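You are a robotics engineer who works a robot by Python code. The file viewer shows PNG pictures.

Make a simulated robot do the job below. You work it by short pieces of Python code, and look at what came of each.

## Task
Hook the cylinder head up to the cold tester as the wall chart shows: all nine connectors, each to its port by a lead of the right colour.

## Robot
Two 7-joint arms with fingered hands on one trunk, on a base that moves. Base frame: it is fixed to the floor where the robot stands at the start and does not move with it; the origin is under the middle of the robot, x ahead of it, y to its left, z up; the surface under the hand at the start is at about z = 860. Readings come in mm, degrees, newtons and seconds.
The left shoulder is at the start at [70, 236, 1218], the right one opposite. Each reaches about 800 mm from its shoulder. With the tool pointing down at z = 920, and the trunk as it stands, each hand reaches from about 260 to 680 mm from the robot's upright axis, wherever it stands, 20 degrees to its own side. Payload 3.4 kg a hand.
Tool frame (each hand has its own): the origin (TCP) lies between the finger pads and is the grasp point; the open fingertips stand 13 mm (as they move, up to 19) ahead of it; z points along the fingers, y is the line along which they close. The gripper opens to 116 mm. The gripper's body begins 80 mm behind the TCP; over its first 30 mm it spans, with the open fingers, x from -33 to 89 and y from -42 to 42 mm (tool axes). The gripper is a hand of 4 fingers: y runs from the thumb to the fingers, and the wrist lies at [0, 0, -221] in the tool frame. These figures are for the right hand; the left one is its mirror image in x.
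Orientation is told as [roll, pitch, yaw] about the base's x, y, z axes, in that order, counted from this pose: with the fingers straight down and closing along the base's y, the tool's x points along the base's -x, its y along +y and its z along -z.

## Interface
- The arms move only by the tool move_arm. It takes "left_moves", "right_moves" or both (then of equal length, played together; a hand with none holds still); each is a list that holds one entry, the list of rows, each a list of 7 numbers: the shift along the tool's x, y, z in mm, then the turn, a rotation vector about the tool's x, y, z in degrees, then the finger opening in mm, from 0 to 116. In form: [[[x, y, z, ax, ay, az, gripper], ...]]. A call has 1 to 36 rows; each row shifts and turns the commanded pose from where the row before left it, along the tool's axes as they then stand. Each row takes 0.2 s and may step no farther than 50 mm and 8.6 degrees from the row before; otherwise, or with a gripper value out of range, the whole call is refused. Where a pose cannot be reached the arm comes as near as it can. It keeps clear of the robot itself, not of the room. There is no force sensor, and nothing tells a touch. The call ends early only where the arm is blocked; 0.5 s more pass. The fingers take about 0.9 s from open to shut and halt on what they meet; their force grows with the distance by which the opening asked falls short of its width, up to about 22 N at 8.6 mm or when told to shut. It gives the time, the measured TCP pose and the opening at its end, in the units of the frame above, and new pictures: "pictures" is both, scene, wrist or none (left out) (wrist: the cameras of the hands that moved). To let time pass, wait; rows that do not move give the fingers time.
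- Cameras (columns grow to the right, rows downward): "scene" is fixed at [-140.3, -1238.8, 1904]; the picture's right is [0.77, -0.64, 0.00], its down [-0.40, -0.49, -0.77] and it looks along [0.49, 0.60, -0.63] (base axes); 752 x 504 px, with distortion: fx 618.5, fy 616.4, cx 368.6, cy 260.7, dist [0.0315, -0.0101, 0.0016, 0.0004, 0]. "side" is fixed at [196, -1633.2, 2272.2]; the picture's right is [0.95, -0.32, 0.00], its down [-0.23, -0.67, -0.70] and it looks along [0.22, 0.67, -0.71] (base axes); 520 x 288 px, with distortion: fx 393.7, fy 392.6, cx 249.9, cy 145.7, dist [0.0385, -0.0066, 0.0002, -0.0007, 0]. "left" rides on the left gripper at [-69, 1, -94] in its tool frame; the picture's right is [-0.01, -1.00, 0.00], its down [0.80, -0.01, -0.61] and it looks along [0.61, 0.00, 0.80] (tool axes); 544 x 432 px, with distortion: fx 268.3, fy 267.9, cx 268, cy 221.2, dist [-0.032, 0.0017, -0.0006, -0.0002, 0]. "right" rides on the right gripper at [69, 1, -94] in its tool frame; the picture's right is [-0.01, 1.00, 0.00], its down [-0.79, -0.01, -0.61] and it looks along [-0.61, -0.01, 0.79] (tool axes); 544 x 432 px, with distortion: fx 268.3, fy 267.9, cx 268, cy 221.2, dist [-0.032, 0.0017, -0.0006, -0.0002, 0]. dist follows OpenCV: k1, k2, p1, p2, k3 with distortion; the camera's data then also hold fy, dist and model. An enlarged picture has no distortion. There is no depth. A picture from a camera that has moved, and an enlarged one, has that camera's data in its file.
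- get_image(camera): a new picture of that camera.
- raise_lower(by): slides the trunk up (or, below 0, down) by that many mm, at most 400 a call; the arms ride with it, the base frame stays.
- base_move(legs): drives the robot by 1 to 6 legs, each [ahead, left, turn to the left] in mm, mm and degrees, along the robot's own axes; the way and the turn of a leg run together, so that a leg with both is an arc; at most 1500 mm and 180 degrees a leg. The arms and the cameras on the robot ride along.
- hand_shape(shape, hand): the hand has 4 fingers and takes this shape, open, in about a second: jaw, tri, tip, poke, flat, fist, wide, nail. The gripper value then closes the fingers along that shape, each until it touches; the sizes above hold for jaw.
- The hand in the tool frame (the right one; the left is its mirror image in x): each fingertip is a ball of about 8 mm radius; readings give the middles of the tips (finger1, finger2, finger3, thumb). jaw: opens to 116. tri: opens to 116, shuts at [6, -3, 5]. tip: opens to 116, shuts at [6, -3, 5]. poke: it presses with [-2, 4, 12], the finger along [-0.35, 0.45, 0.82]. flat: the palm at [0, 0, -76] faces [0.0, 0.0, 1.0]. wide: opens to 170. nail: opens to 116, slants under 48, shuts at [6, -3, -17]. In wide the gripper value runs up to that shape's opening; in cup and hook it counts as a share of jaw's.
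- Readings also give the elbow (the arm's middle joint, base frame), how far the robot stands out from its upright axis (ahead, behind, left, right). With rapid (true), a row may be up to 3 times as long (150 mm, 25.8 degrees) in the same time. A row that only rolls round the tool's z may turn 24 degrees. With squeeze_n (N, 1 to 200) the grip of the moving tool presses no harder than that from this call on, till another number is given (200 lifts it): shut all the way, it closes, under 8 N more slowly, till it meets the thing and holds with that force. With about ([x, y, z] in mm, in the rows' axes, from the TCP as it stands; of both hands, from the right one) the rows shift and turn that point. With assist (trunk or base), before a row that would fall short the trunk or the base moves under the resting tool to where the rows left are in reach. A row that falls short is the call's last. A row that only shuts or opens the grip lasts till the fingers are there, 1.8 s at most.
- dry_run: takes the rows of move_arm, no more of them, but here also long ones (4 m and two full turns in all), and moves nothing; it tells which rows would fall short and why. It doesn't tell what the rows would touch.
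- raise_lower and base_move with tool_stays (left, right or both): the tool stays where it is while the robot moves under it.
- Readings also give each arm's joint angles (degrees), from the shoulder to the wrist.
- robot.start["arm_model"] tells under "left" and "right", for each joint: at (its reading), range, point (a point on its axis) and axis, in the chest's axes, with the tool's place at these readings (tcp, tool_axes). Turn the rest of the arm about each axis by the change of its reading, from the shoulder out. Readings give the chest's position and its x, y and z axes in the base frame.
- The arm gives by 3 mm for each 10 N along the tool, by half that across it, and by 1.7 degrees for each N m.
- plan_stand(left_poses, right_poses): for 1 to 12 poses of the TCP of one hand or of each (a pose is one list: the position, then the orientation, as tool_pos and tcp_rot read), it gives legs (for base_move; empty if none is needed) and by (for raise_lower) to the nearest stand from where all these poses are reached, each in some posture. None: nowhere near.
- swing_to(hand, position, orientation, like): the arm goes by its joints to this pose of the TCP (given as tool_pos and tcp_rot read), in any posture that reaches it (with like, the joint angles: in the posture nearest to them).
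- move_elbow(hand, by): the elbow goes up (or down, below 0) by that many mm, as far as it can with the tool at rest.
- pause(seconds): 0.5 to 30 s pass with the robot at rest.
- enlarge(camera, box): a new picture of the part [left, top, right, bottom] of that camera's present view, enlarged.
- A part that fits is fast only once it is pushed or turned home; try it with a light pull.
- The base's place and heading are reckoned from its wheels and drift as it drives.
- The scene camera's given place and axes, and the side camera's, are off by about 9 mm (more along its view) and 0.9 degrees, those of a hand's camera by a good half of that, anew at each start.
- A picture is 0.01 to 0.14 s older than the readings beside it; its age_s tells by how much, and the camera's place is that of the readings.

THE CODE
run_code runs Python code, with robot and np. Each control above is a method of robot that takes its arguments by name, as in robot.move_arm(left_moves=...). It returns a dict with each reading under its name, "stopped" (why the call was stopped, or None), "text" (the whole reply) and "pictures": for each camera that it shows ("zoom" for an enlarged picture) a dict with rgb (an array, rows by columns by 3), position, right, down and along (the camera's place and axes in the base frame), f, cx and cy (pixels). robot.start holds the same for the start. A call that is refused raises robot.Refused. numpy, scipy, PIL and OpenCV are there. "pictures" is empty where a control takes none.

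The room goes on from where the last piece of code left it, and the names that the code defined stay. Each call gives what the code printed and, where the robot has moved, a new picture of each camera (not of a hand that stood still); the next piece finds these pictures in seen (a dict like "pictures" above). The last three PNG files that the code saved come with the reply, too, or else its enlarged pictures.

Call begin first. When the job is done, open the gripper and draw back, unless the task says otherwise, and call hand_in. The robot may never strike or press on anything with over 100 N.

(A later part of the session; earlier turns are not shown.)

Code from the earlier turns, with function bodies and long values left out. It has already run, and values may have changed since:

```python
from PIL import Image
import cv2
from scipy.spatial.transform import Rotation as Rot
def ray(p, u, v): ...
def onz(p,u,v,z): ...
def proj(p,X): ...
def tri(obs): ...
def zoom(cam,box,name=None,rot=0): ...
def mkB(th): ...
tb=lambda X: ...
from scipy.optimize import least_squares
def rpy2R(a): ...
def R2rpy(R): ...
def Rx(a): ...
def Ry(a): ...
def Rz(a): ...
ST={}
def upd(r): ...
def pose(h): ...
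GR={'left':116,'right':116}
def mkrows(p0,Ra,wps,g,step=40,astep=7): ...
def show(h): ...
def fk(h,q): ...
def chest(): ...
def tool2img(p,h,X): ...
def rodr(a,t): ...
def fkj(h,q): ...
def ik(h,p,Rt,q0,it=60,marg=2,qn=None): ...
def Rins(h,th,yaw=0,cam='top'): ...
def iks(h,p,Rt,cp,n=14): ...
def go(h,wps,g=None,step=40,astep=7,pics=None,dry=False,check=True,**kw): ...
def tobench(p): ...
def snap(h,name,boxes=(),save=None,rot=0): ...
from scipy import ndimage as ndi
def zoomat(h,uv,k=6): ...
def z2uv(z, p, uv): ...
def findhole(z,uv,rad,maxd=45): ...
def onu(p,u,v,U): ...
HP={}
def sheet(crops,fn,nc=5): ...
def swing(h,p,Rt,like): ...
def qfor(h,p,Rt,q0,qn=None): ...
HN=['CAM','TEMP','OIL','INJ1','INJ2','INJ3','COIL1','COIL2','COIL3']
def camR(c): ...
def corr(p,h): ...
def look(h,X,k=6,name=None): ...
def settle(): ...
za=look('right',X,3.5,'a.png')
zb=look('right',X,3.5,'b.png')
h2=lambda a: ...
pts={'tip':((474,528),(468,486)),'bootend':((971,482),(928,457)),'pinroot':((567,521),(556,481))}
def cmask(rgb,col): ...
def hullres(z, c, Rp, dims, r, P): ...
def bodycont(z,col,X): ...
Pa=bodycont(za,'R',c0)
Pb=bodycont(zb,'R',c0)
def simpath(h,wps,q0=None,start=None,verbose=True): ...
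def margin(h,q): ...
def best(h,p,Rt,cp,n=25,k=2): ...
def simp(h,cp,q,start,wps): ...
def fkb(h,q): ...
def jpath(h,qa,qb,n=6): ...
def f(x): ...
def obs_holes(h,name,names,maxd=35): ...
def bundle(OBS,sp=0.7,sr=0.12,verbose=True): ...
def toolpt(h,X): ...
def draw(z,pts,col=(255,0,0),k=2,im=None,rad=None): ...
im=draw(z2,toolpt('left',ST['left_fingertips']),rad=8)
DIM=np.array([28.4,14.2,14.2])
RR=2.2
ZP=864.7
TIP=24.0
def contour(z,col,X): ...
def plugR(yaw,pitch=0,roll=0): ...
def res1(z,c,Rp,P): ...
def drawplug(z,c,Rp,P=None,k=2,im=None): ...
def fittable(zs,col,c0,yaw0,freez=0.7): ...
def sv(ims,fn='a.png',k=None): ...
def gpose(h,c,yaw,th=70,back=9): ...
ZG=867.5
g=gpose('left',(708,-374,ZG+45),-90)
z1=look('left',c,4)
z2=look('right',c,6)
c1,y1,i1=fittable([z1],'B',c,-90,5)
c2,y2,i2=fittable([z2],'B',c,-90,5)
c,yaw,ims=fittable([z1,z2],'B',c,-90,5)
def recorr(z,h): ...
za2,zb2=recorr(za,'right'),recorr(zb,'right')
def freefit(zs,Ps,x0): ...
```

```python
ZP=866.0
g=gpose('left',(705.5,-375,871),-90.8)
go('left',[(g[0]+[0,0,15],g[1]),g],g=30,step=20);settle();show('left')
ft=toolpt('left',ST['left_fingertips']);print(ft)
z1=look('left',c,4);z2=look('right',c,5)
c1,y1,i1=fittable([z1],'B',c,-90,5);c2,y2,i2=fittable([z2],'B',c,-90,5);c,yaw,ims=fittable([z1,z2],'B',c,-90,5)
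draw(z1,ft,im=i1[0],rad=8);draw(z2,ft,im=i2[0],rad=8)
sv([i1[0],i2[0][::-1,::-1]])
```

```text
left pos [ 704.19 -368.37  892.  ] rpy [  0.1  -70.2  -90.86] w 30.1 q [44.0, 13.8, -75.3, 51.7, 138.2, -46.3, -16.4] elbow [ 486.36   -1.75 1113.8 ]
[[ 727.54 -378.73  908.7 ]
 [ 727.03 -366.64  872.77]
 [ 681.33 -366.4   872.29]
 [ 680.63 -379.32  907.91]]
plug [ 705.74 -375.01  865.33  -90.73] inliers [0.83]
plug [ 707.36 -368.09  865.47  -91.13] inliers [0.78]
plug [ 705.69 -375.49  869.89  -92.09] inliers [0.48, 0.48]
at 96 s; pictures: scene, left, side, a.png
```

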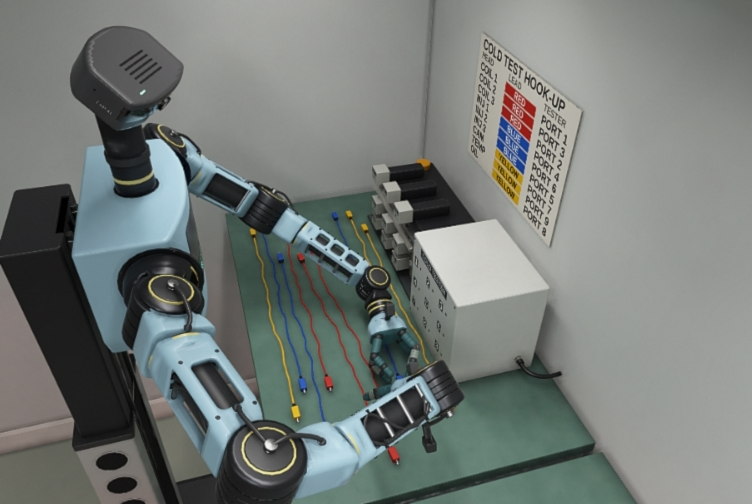

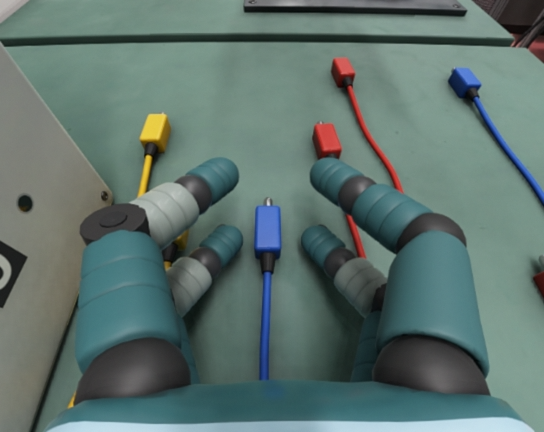

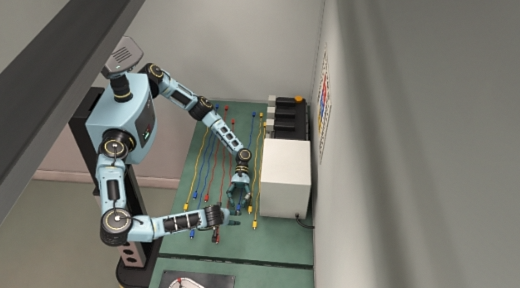

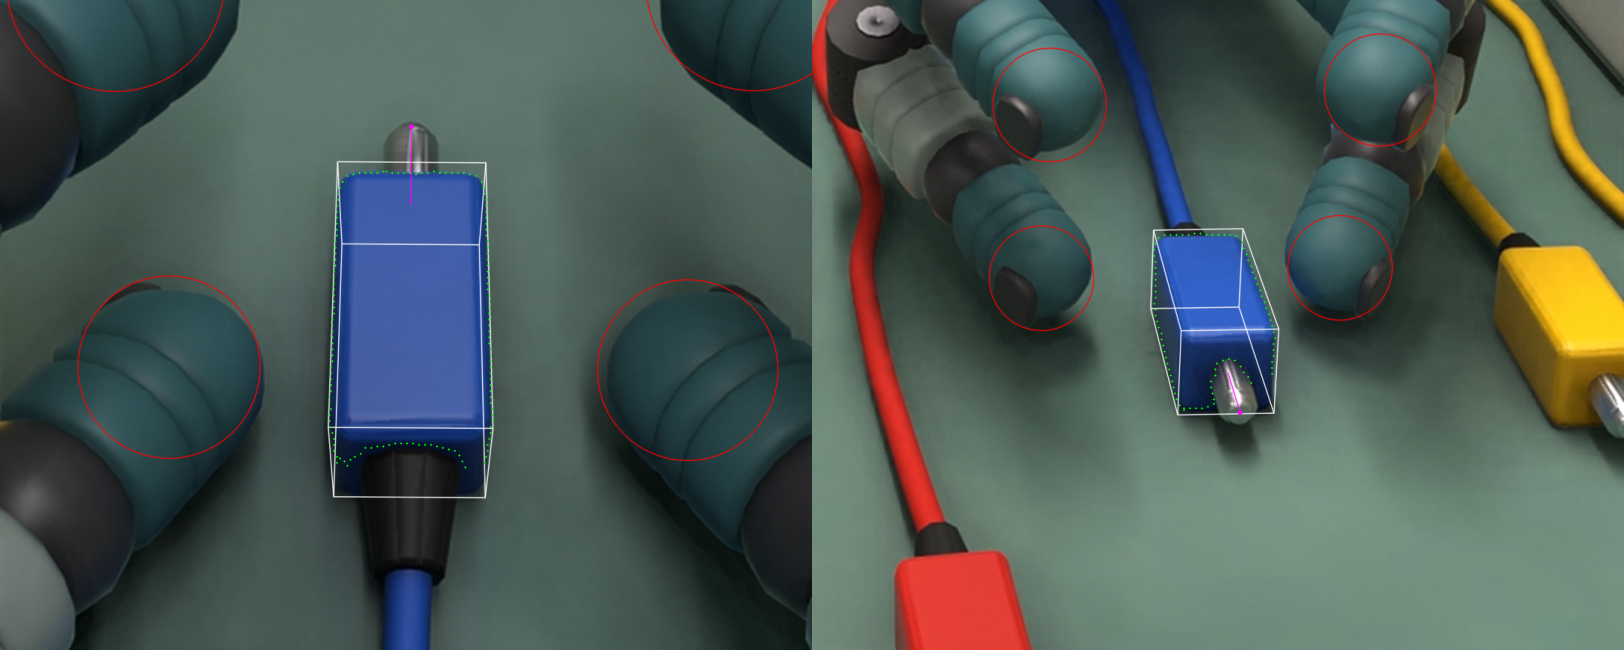

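```python
def rel(h,d,rv=None,g=None,n=1,about=None,**kw):
    # relative move in bench axes
    p,Rc=pose(h)
    if g is None: g=GR[h]
    GR[h]=g;d=np.array(d,float);rv=np.zeros(3) if rv is None else np.array(rv,float)
    R1=Rot.from_rotvec(np.radians(rv)).as_matrix()
    p1=p+d if about is None else about+d+R1@(p-about)
    rows=mkrows(p,Rc,[(p+(p1-p)*(i+1)/n,Rot.from_rotvec(np.radians(rv)*(i+1)/n).as_matrix()@Rc) for i in range(n)],g)
    r=upd(robot.move_arm(**{h+'_moves':[rows]},**kw))
    if r.get('stopped'): raise RuntimeError('stopped '+str(r['stopped']))
    return r
def gray(z): return z['rgb'].astype(np.float32).mean(2)
def shift(a,b,box):
    l,t,r_,bt=box;m=cv2.matchTemplate(b,a[t:bt,l:r_],cv2.TM_CCOEFF_NORMED);_,v,_,(x,y)=cv2.minMaxLoc(m)
    def sub(m0,m1,m2): return 0.5*(m0-m2)/(m0-2*m1+m2)
    try: return np.array([x+sub(m[y,x-1],m[y,x],m[y,x+1])-l,y+sub(m[y-1,x],m[y,x],m[y+1,x])-t])
    except IndexError: return np.array([x-l,y-t])
zr0=look('right',c,5)
def rbox(X,w=45):
    u,v=proj(zr0,X)[0];return (int(u-w),int(v-w),int(u+w),int(v+w))
ft=toolpt('left',ST['left_fingertips'])
bx=[rbox(ft[i],32) for i in range(4)]
uv=proj(corr(tobench(robot.get_image(camera='right')['pictures']['right']),'right'),c)[0]
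for i in range(5):
    rel('left',[0,0,-1.2])
    zr=look('right',c,5);off=np.array([zr['cx']-zr0['cx'],zr['cy']-zr0['cy']])
    s=np.linalg.norm(c-zr['position'])/zr['f']
    print(i,pose('left')[0],toolpt('left',ST['left_fingertips'])[1:3,2],[np.round((shift(gray(zr0),gray(zr),b)-off)[1]*s,2) for b in bx])
Image.fromarray(cv2.resize(zr['rgb'],None,fx=2,fy=2)).rotate(180).save('a.png')
```

```text
0 [ 703.94 -368.81  891.1 ] [871.87 871.39] [np.float64(-0.98), np.float64(-0.92), np.float64(-0.86), np.float64(-0.99)]
1 [ 703.  -368.9  890.1] [870.88 870.37] [np.float64(-1.63), np.float64(-1.56), np.float64(-1.44), np.float64(-1.62)]
2 [ 703.16 -368.28  887.  ] [867.77 867.29] [np.float64(-3.44), np.float64(-3.1), np.float64(-2.99), np.float64(-3.39)]
3 [ 704.81 -368.54  886.7 ] [867.47 866.99] [np.float64(-4.42), np.float64(-4.02), np.float64(-3.97), np.float64(-4.41)]
4 [ 703.1  -367.87  886.  ] [866.99 866.27] [np.float64(-5.1), np.float64(-4.53), np.float64(-4.64), np.float64(-5.03)]
at 99 s; pictures: scene, left, side, a.png
```

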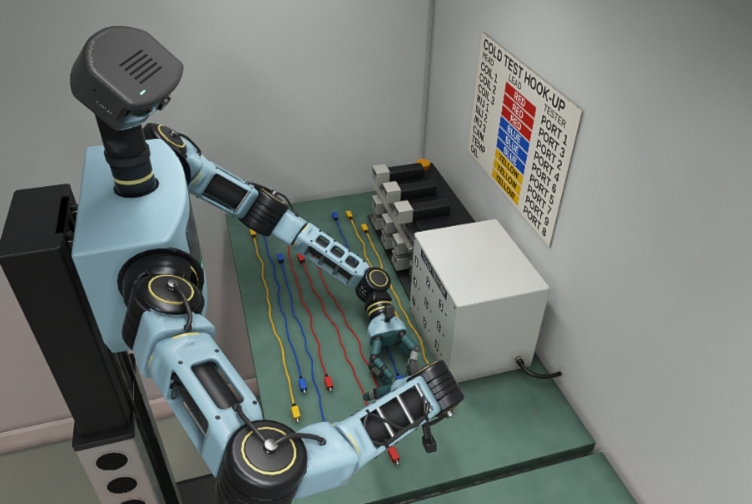

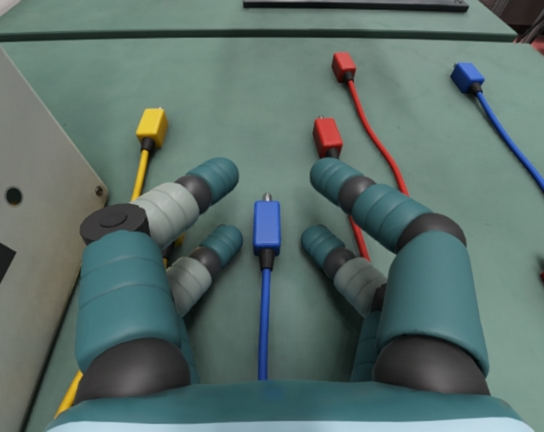

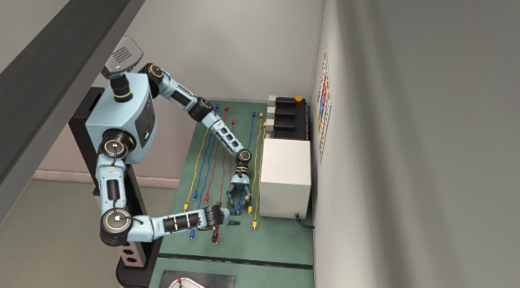

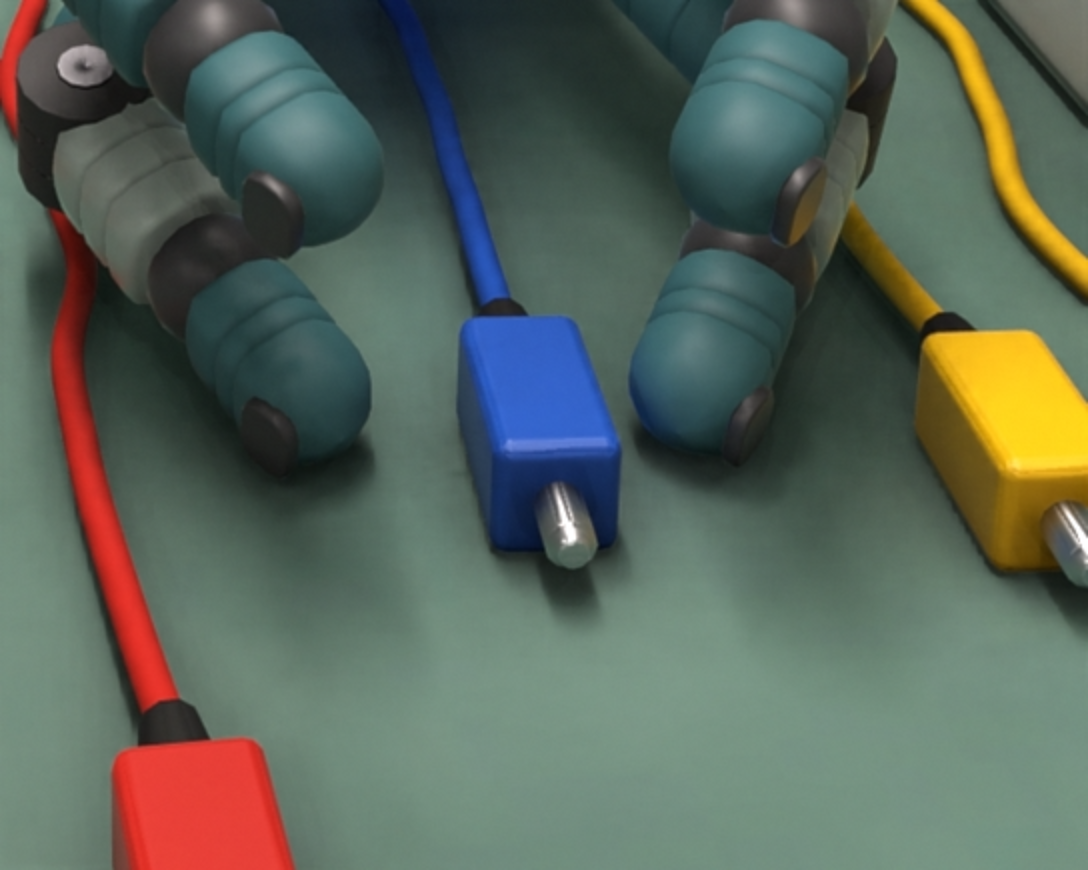

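```python
ZP=866.5;ZG=868.0
rel('left',[1.5,0,0.9])
rel('left',[0,0,0],g=17)
rel('left',[0,0,0],g=5);print(ST['left_gripper_width'],ST['left_fingertips'])
z1=look('left',c,4);z2=look('right',c,5)
sv([z1['rgb'],z2['rgb'][::-1,::-1]],'a.png')
rel('left',[0,0,30],n=3);print(ST['left_gripper_width'],ST['left_fingertips'])
c2=c+[0,0,28]
z1=look('left',c2,4);z2=look('right',c2,5)
sv([z1['rgb'],z2['rgb'][::-1,::-1]],'b.png')
```

```text
8.9 [[-18.9, 4.6, 1.8], [19.9, 13.8, 5.3], [18.6, -12.5, 4.1], [-19.3, -7.1, 2.1]]
9.7 [[-18.5, 3.9, 1.4], [19.0, 12.8, 3.6], [18.6, -12.5, 4.1], [-19.3, -7.1, 2.1]]
at 104 s; pictures: scene, left, side, a.png, b.png
```

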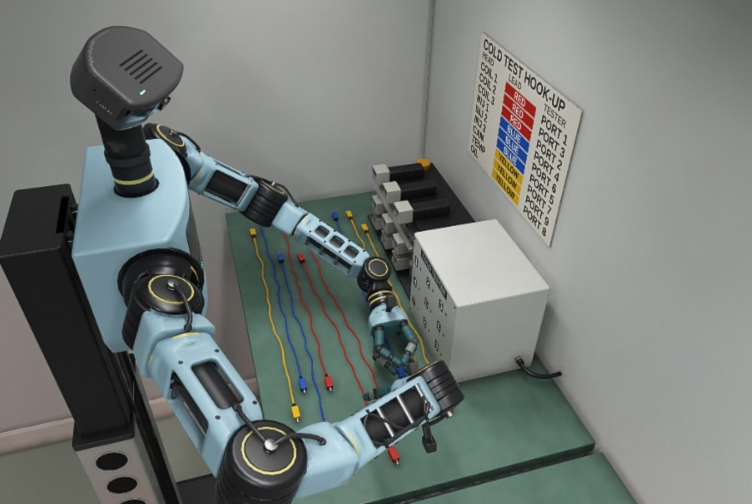

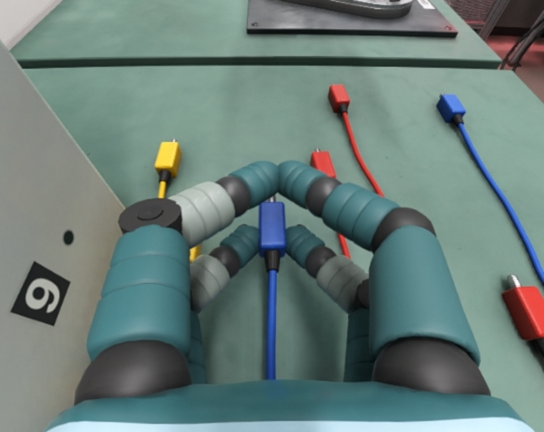

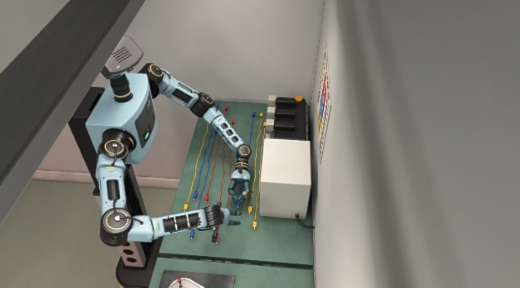

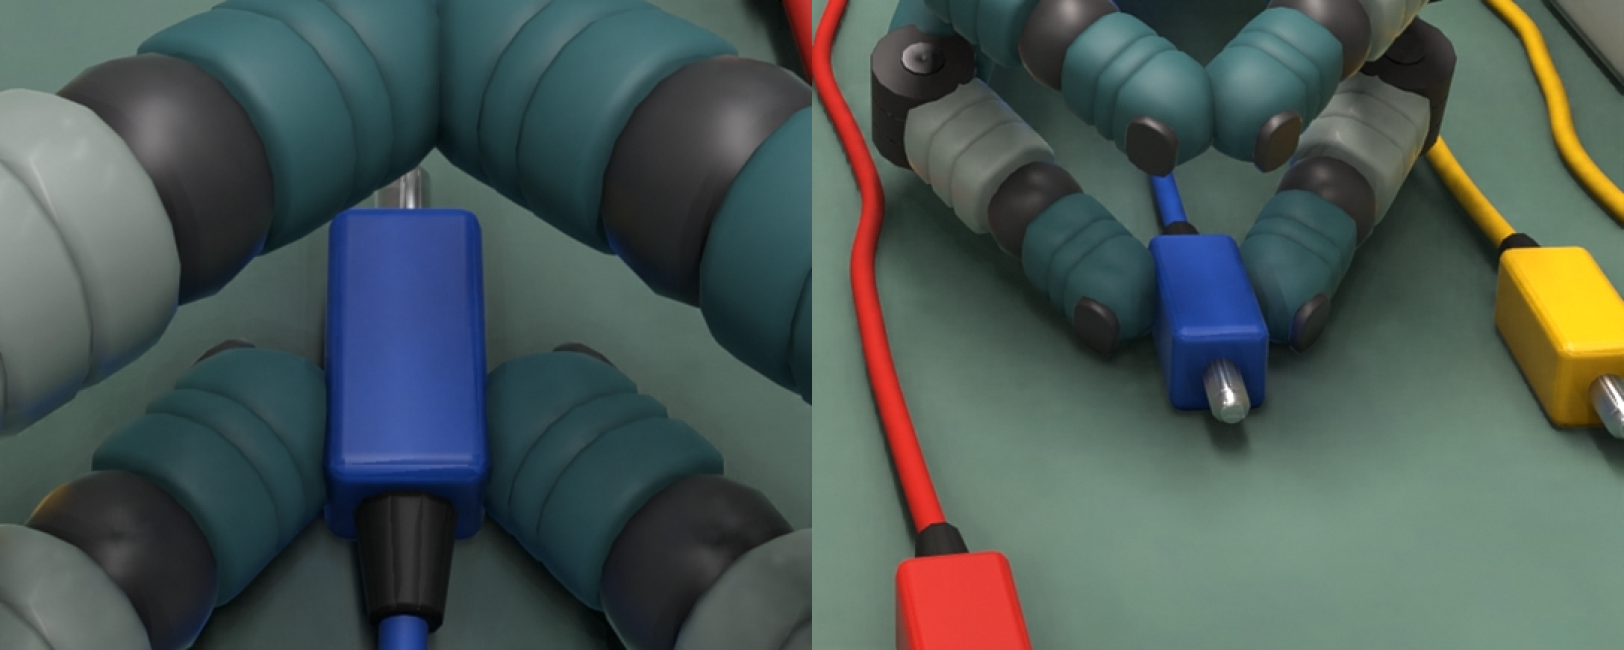

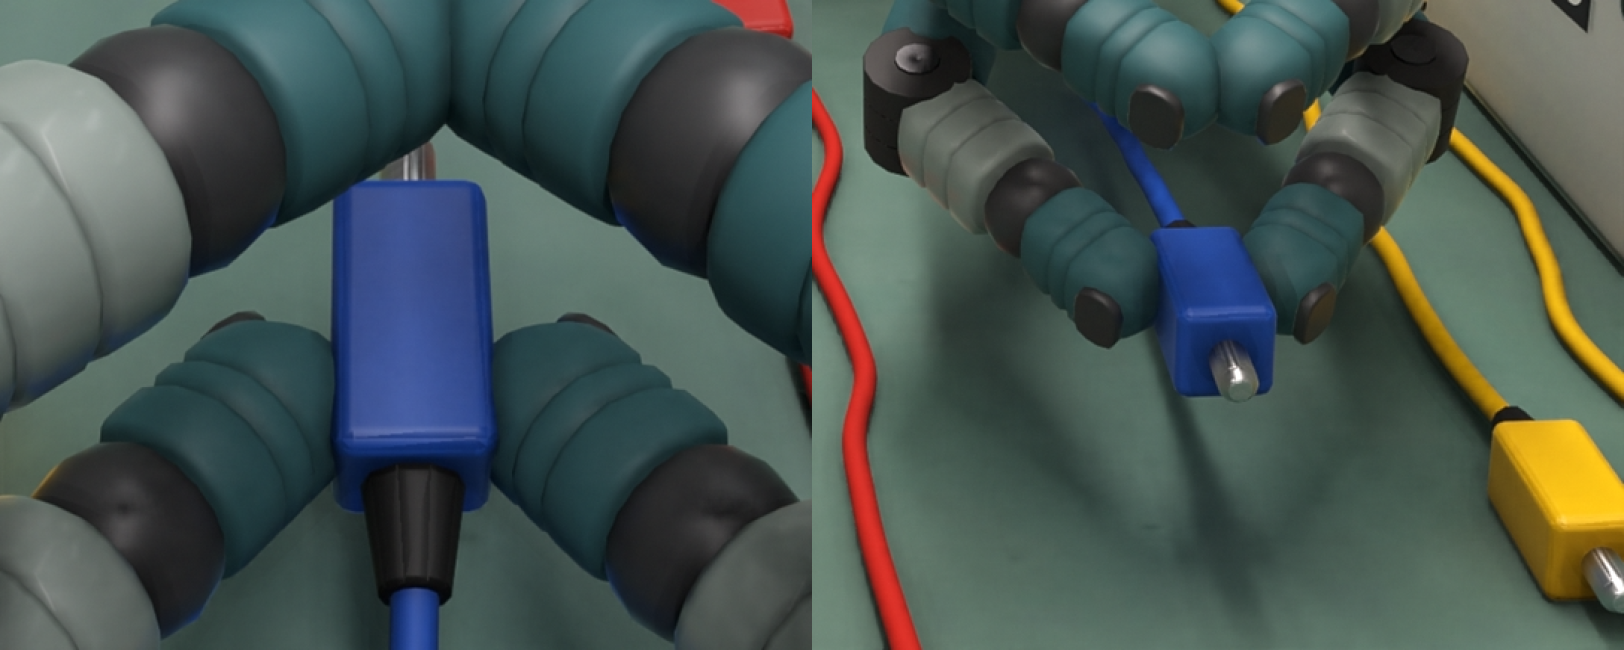

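```python
go('right',[((660,-620,1030),Rins('right',35,88,'back'))])
p,Rc=pose('left')
def fithand(zs,col,c0,R0_,sig=(3,3,3,10,10,10),verbose=True):
    Ps=[contour(z,col,c0)[0] for z in zs];sig=np.array(sig,float)
    Rf=lambda x:R0_@Rot.from_rotvec(np.radians(x[3:6])).as_matrix()
    def f(x):
        return np.r_[np.concatenate([res1(z,c0+x[:3],Rf(x),P)*np.sqrt(60/len(P)) for z,P in zip(zs,Ps)]),x/sig*0.1]
    s=least_squares(f,np.zeros(6),loss='soft_l1',f_scale=0.3);s=least_squares(f,s.x,loss='cauchy',f_scale=0.1);x=s.x
    c,Rp=c0+x[:3],Rf(x);rs=[res1(z,c,Rp,P) for z,P in zip(zs,Ps)]
    if verbose: print('plug',c,'rpy',Rot.from_matrix(Rp).as_euler('xyz',degrees=True),'inl',[round(float((np.abs(r)<0.2).mean()),2) for r in rs])
    return c,Rp,[drawplug(z,c,Rp,P) for z,P in zip(zs,Ps)]
ball=toolpt('left',[19,0,4]);print(ball)
c0=ball+[0,-8,-1]
z1=look('left',c0,5);cc,Rp,i1=fithand([z1],'B',c0,plugR(-90))
go('left',[(p+[6,-64,-15],Rc)],step=15);show('left')
ball=toolpt('left',[19,0,4]);c0=ball+[0,-8,-1];print(ball)
z1=look('left',c0,5);cc,Rp,i2=fithand([z1],'B',c0,plugR(-90))
sv(i1+i2)
```

```text
[ 705.35 -365.43  898.88]
plug [ 704.85 -378.75  894.87] rpy [ -1.38  20.75 -90.44] inl [0.6]
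left pos [ 710.7  -433.35  901.5 ] rpy [ -0.1  -70.   -90.66] w 9.7 q [47.0, 2.7, -76.1, 43.0, 136.6, -44.1, -13.8] elbow [ 498.51  -56.7  1117.1 ]
[ 710.72 -430.61  882.28]
plug [ 710.63 -442.66  880.16] rpy [ -1.51  20.47 -90.42] inl [0.61]
at 107 s; pictures: scene, right, left, side, a.png
```

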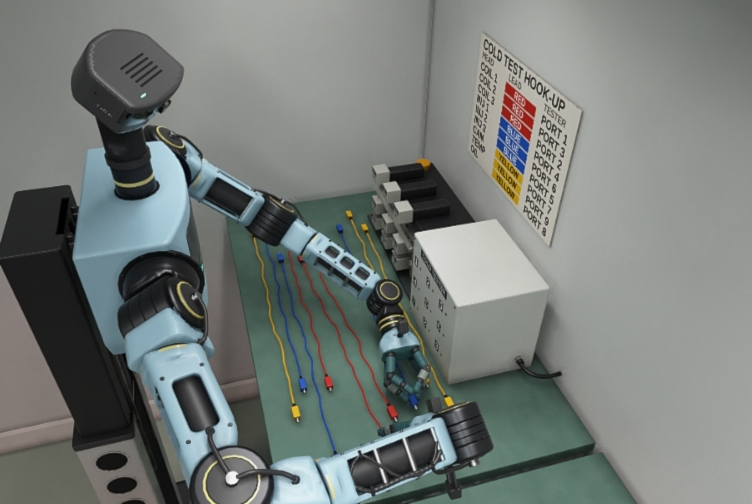

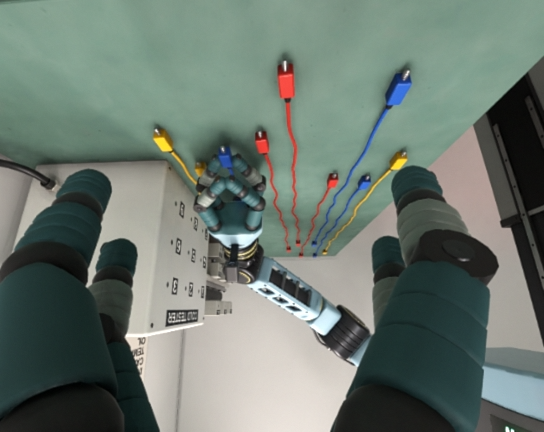

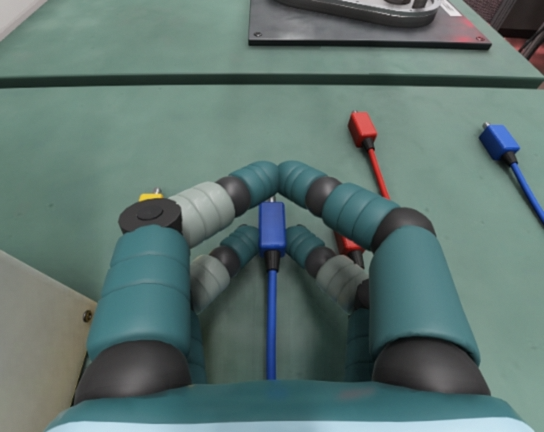

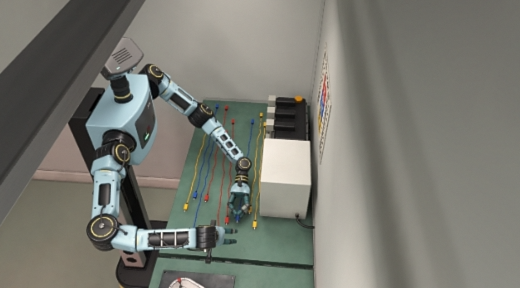

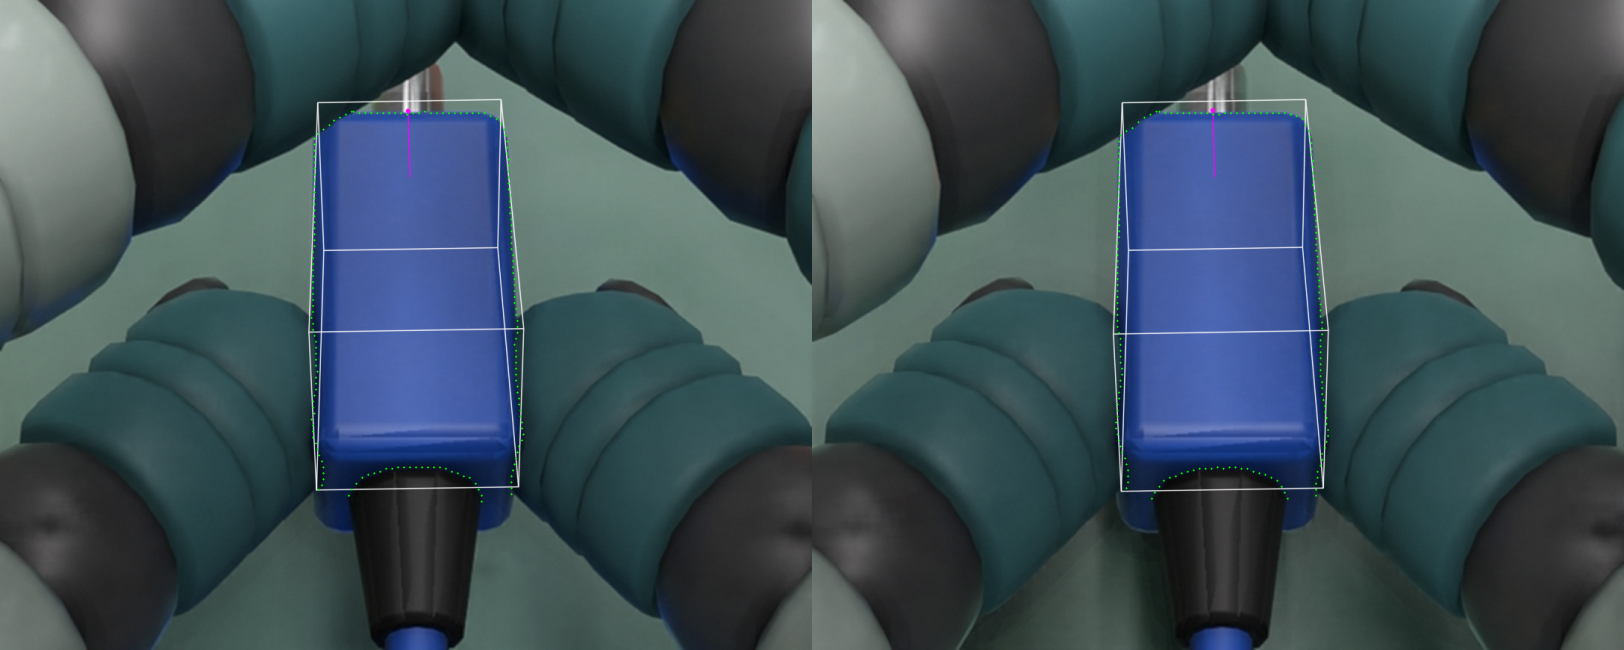

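```python
def contour(z,col,X):
    m=cmask(z['rgb'],col).astype(np.uint8)
    m=cv2.morphologyEx(m,cv2.MORPH_CLOSE,np.ones((3,3),np.uint8));m=ndi.binary_fill_holes(m).astype(np.uint8)
    m=cv2.morphologyEx(m,cv2.MORPH_OPEN,np.ones((3,3),np.uint8))
    d=(X-z['position'])@z['along'];s=z['f']/d
    dt=cv2.distanceTransform(np.pad(m,1),cv2.DIST_L2,5)[1:-1,1:-1];core=dt>2.9*s
    if not core.any(): core=dt>0.8*dt.max()
    lab,n=ndi.label(core);uv=proj(z,X)[0]
    if n==0: return None,None
    ds=[np.min(np.linalg.norm(np.argwhere(lab==i)[:,::-1]-uv,axis=1)) for i in range(1,n+1)];i=int(np.argmin(ds))+1
    keep=(cv2.distanceTransform((lab!=i).astype(np.uint8),cv2.DIST_L2,5)<7.5*s)&(m>0)
    l2,_=ndi.label(keep);keep=l2==l2[lab==i][0]
    cs,_=cv2.findContours(keep.astype(np.uint8),cv2.RETR_EXTERNAL,cv2.CHAIN_APPROX_NONE)
    P=max(cs,key=len)[:,0];H,W=m.shape
    hl=cv2.convexHull(P);dh=np.array([cv2.pointPolygonTest(hl,(float(a),float(b)),True) for a,b in P])
    er=cv2.erode(m,np.ones((3,3),np.uint8))
    ok=(P[:,0]>1)&(P[:,0]<W-2)&(P[:,1]>1)&(P[:,1]<H-2)&(er[P[:,1],P[:,0]]==0)
    ok2=ok&(dh<max(1.3,0.2*s))
    if ok2.sum()<0.25*ok.sum(): ok2=ok
    ys,xs=np.nonzero(keep)
    return P[ok2][::2].astype(float),np.array([xs.mean(),ys.mean()])
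z1=look('left',c0,5);z2=look('right',c0,6)
cc,Rp,i1=fithand([z1],'B',c0,plugR(-90));cc,Rp,i2=fithand([z2],'B',c0,plugR(-90))
sv(i1+i2)
rel('left',[0,0,868.6-ball[2]],n=2)
rel('left',[0,0,0],g=26)
rel('left',[0,0,45],n=2);show('left')
```

```text
plug [ 710.72 -439.29  880.91] rpy [ -0.75  -5.67 -89.73] inl [0.95]
plug [ 711.78 -430.85  880.2 ] rpy [ -0.85   2.44 -89.25] inl [0.82]
left pos [ 712.06 -432.97  931.8 ] rpy [ -0.   -69.9  -90.56] w 27.7 q [50.3, 8.2, -79.9, 54.0, 136.9, -39.7, -6.9] elbow [ 507.83  -28.46 1127.7 ]
at 110 s; pictures: scene, left, side, a.png
```

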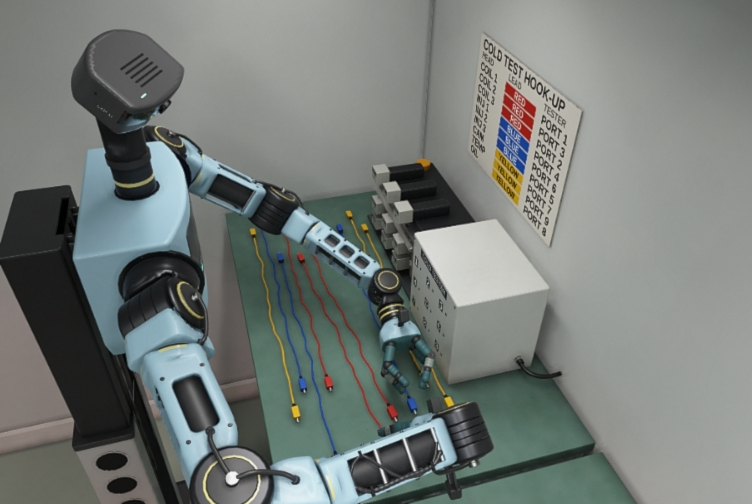

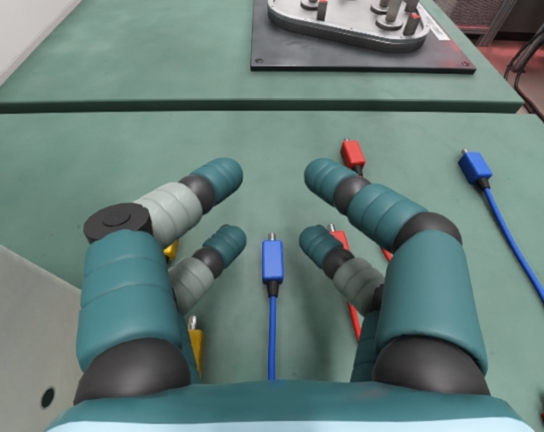

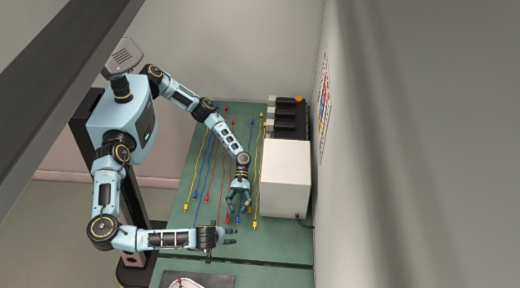

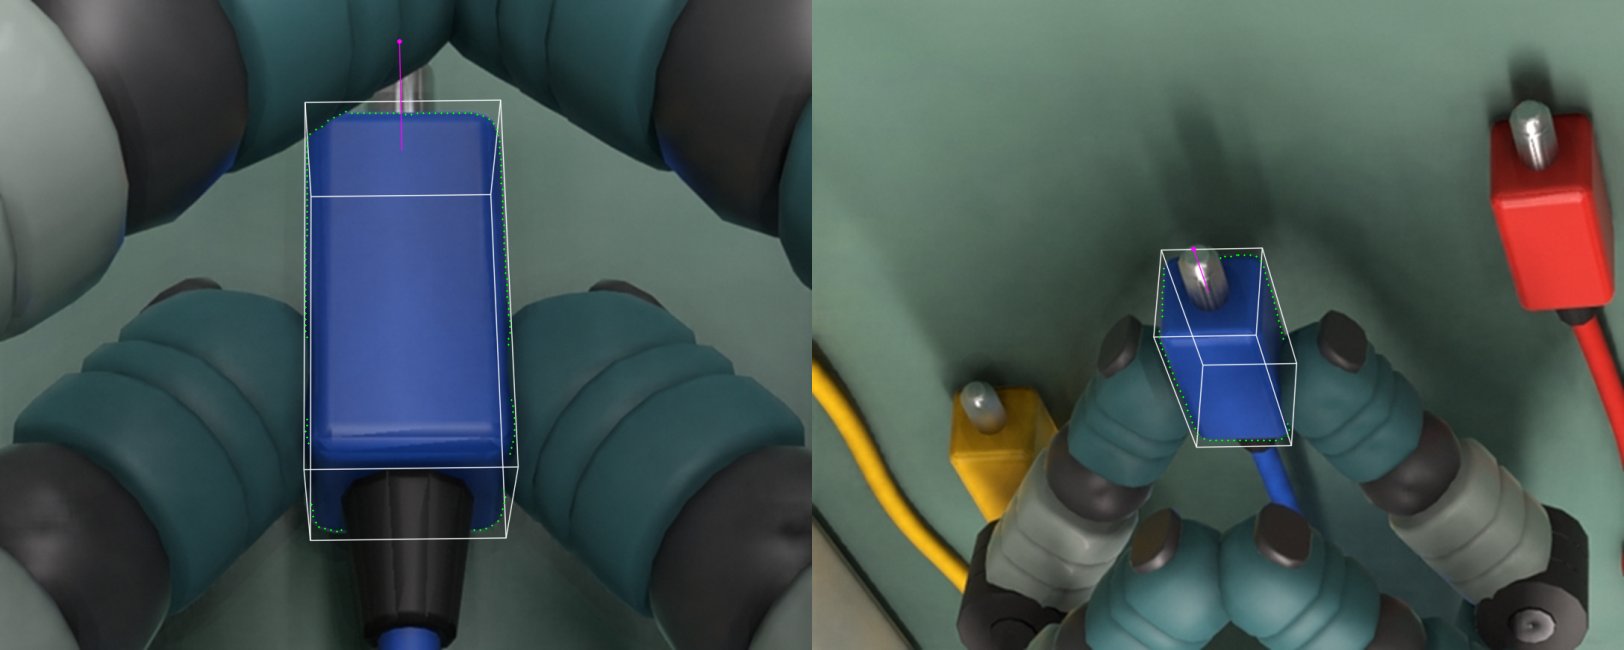

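```python
def handsph(h,w):
    S=[];sg=1 if h=='right' else -1
    for sx in(-19,19):
        for sy in(-1,1):
            a=np.array([24.,-78]);t=np.array([w/2+7.3,4.]);d=np.linalg.norm(t-a);L=46.5
            m=(a+t)/2;n=np.array([(t-a)[1],-(t-a)[0]])/d;k=m+n*np.sqrt(max(L*L-d*d/4,0))
            for s in np.linspace(0,1,5): q=a+(k-a)*s;S.append([sx,sy*q[0],q[1],10.5])
            for s in np.linspace(0.2,1,5): q=k+(t-k)*s;S.append([sx,sy*q[0],q[1],10.5-2.7*s])
    for x in(-23,0,23):
        for y in(-32,0,32):
            for z in(-88,-105,-118): S.append([x,y,z,10.5])
    S+=[[sg*78,0,-104,17],[sg*85,0,-118,14],[sg*50,0,-112,8],[-sg*41,0,-95,8],[-sg*41,0,-115,8],[0,0,-145,37],[0,0,-175,40],[0,0,-221,58]]
    return np.array(S,float)
def room():
    bx={'tester':([799,-403,800],[1010,-165,1102]),'body':([830,-125,800],[1010,245,1065]),'rail':([812,-100,985],[840,220,1015]),'plate':([805,-132,800],[1010,248,871]),
        'wallL':([-2000,372,0],[2000,900,3000]),'wallB':([1015,-3000,0],[1500,900,3000]),'table':([410,-3000,800],[1020,372,859])}
    for n in HN: bx[n]=(HP[n]+[0,-21,-16],HP[n]+[45 if n[:2]!='CO' else 150,21,27])
    for n in DONE: bx['plug'+n]=(HP[n]+[-45,-8,-8],HP[n]+[0,8,8])
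    return bx
DONE=[]
def clear(h,p,Rt,w=None,q=None,skip=()):
    S=handsph(h,GR[h] if w is None else w);C=S[:,:3]@Rt.T+np.array(p,float);r=S[:,3]
    if q is not None:
        _,_,P=fkb(h,q);C=np.vstack([C,[P[3]+(P[5]-P[3])*s for s in np.linspace(0,1,7)]]);r=np.r_[r,62,55,45,42,42,42,50]
    out={}
    for n,(lo,hi) in room().items():
        if n in skip: continue
        out[n]=float((np.linalg.norm(np.maximum(0,np.maximum(np.array(lo)-C,C-np.array(hi))),axis=1)-r).min())
    return out
def pclear(h,wps,w=None,skip=(),n=3,start=None,q0=None):
    c,Rc=chest();q=np.array(ST[h+'_joint angles'] if q0 is None else q0,float);p,Ra=pose(h) if start is None else start;mn={};worst=0
    for p1,R1 in wps:
        p1=np.array(p1,float);rv=Rot.from_matrix(Ra.T@R1).as_rotvec()
        k=int(max(1,np.ceil(np.linalg.norm(p1-p)/15),np.ceil(np.degrees(np.linalg.norm(rv))/5)))
        for i in range(1,k+1):
            pp=p+(p1-p)*i/k;RR_=Ra@Rot.from_rotvec(rv*i/k).as_matrix()
            q,e,P=ik(h,Rc.T@(pp-c),Rc.T@RR_,q,it=25,marg=0.5);worst=max(worst,e)
            for a,b in clear(h,pp,RR_,w,q,skip).items(): mn[a]=min(mn.get(a,1e9),b)
        p,Ra=p1,R1
    s=sorted(mn.items(),key=lambda a:a[1])[:n]
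    print(h,'clear',[(a,round(b,1)) for a,b in s],'ikerr',round(worst,1),'q',np.round(q));return s[0][1]
for yaw in(-70,-65,-60):
    g=gpose('left',(760,-379,ZG),yaw);print(yaw,{a:round(b,1) for a,b in clear('left',*g,w=28).items() if b<30})
g=gpose('left',(752,-379,ZG+40),-62)
pclear('left',[g],w=30)
go('left',[g],g=30);show('left')
c=np.array([760,-379,ZP]);z1=look('left',c,4)
c,yaw,ims=fittable([z1],'Y',c,-90);sv(ims)
```

```text
-70 {'tester': -1.8, 'table': 1.2}
-65 {'tester': 2.4, 'table': 1.2}
-60 {'tester': 6.9, 'table': 1.2}
left clear [('tester', 12.7), ('table', 41.2), ('body', 98.2)] ikerr 0.0 q [ 47.  22. -85.  77. 136.  -3.   6.]
left pos [ 745.24 -374.03  929.3 ] rpy [  0.1  -69.9  -62.06] w 30.8 q [47.8, 23.5, -86.2, 78.5, 133.2, -1.8, 9.5] elbow [ 485.78   42.79 1125.  ]
plug [ 757.64 -379.29  865.1   -89.97] inliers [1.0]
at 112 s; pictures: scene, left, side, a.png
```

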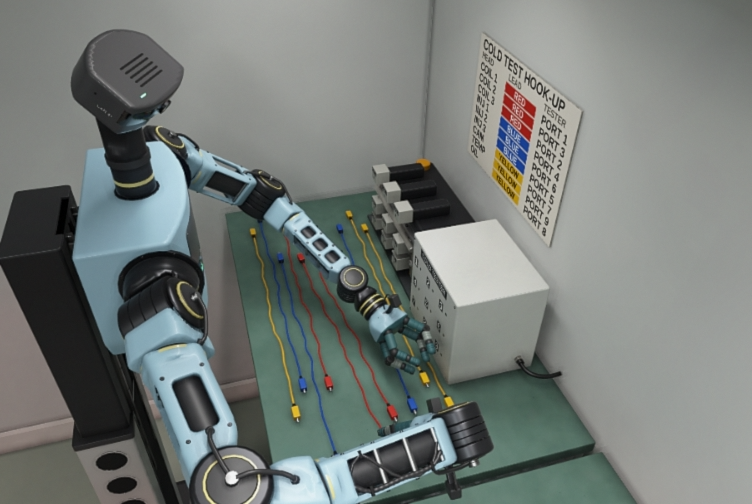

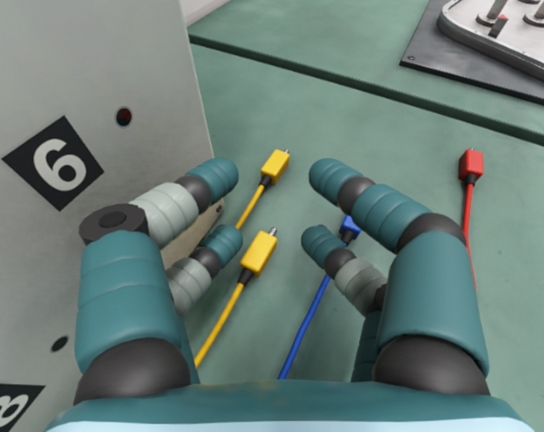

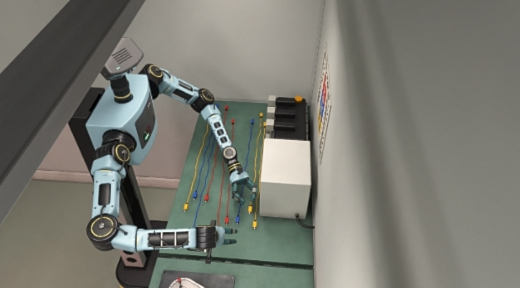

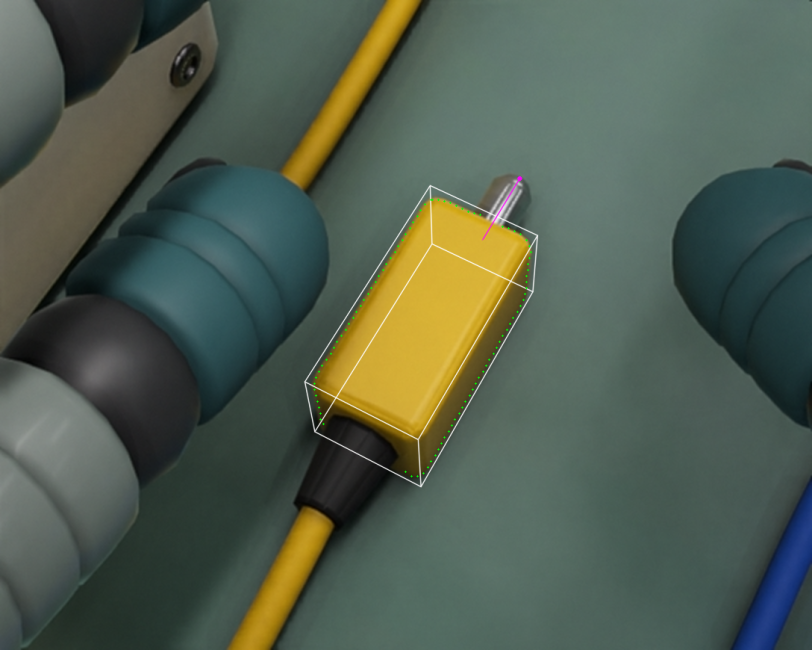

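```python
g=gpose('left',(c[0]-1,c[1]+2,ZG+0.5),-64,back=0)
wp=[(g[0]+[0,0,15],g[1]),g]
pclear('left',wp,w=28,skip=['table'])
go('left',wp,g=28,step=15);show('left');print(toolpt('left',[19,0,4]))
z1=look('left',c,3.5)
rel('left',[0,0,0],g=20)
rel('left',[0,0,0],g=5);print(ST['left_gripper_width'],ST['left_fingertips'])
z2=look('left',c,3.5)
c2,yaw,ims=fittable([z2],'Y',c,-75);sv([z1['rgb'],ims[0]])
```

```text
left clear [('tester', 2.7), ('rail', 114.6), ('body', 118.8)] ikerr 0.1 q [ 37.  14. -70.  61. 130. -16.  -4.]
left pos [ 759.97 -379.45  886.8 ] rpy [ -0.1  -69.9  -64.06] w 28.3 q [37.4, 14.2, -70.4, 62.0, 130.1, -15.9, -3.2] elbow [ 463.19    0.52 1089.  ]
[ 758.75 -376.96  867.58]
10.1 [[-19.0, 4.2, 1.5], [18.8, 11.7, 3.7], [18.9, -13.4, 3.4], [-19.2, -7.3, 1.6]]
plug [ 758.97 -378.92  865.04  -71.91] inliers [0.9]
at 119 s; pictures: scene, left, side, a.png
```

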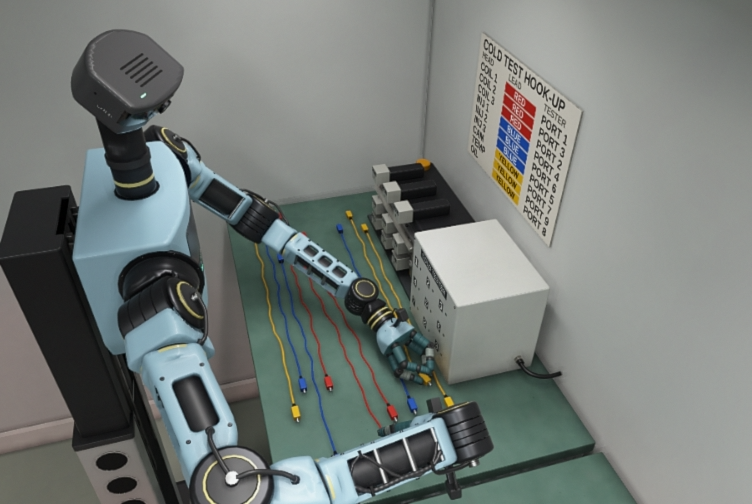

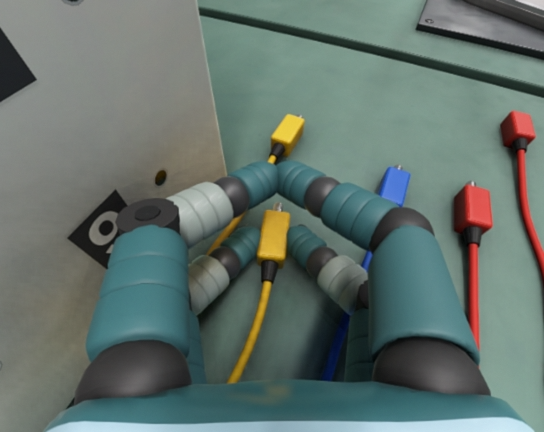

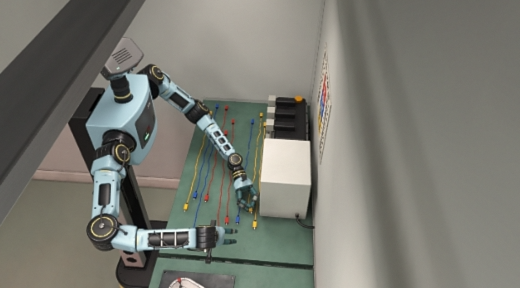

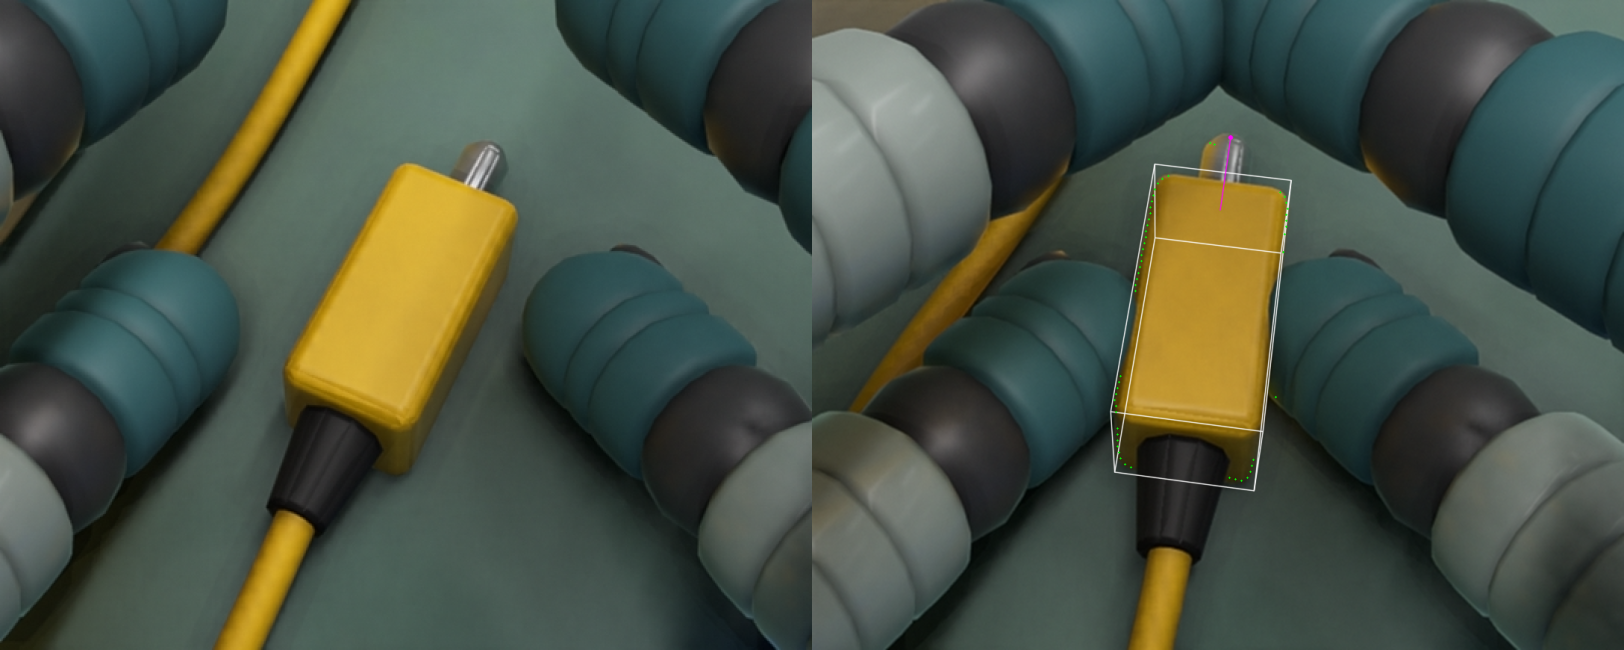

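```python
def contour(z,col,X):
    m=cmask(z['rgb'],col).astype(np.uint8)
    d=(X-z['position'])@z['along'];s=z['f']/d
    m=cv2.morphologyEx(m,cv2.MORPH_CLOSE,np.ones((3,3),np.uint8));m=ndi.binary_fill_holes(m).astype(np.uint8)
    k=int(2.4*s)|1;m=cv2.morphologyEx(m,cv2.MORPH_OPEN,cv2.getStructuringElement(cv2.MORPH_ELLIPSE,(k,k)))
    dt=cv2.distanceTransform(np.pad(m,1),cv2.DIST_L2,5)[1:-1,1:-1];core=dt>2.9*s
    if not core.any(): core=dt>0.8*dt.max()
    lab,n=ndi.label(core);uv=proj(z,X)[0]
    if n==0: return None,None
    ds=[np.min(np.linalg.norm(np.argwhere(lab==i)[:,::-1]-uv,axis=1)) for i in range(1,n+1)];i=int(np.argmin(ds))+1
    keep=(cv2.distanceTransform((lab!=i).astype(np.uint8),cv2.DIST_L2,5)<7.5*s)&(m>0)
    l2,_=ndi.label(keep);keep=l2==l2[lab==i][0]
    cs,_=cv2.findContours(keep.astype(np.uint8),cv2.RETR_EXTERNAL,cv2.CHAIN_APPROX_NONE)
    P=max(cs,key=len)[:,0];H,W=m.shape
    hl=cv2.convexHull(P);dh=np.array([cv2.pointPolygonTest(hl,(float(a),float(b)),True) for a,b in P])
    er=cv2.erode(m,np.ones((3,3),np.uint8))
    ok=(P[:,0]>1)&(P[:,0]<W-2)&(P[:,1]>1)&(P[:,1]<H-2)&(er[P[:,1],P[:,0]]==0)
    ok2=ok&(dh<max(1.5,0.3*s))
    if ok2.sum()<0.35*ok.sum(): ok2=ok
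    ys,xs=np.nonzero(keep)
    return P[ok2][::2].astype(float),np.array([xs.mean(),ys.mean()])
ZP=865.7;ZG=867.8
ball=toolpt('left',[19,0,4])
rel('left',[-3,0,6])
rel('left',[-14,6,0],rv=[0,0,4],about=ball,n=2)
rel('left',[0,0,-5.7])
rel('left',[0,0,0],g=26);show('left');ball=toolpt('left',[19,0,4]);print(ball)
z1=look('left',ball,4);c,yaw,ims=fittable([z1],'Y',ball,-70);sv(ims)
```

```text
left pos [ 742.94 -374.27  886.6 ] rpy [ -0.7  -69.9  -59.56] w 26.6 q [36.0, 18.4, -74.3, 70.6, 128.4, -6.5, 1.9] elbow [ 454.87   18.93 1086.7 ]
[ 741.5  -371.9   867.38]
plug [ 741.56 -375.76  863.08  -70.47] inliers [0.97]
at 123 s; pictures: scene, left, side, a.png
```

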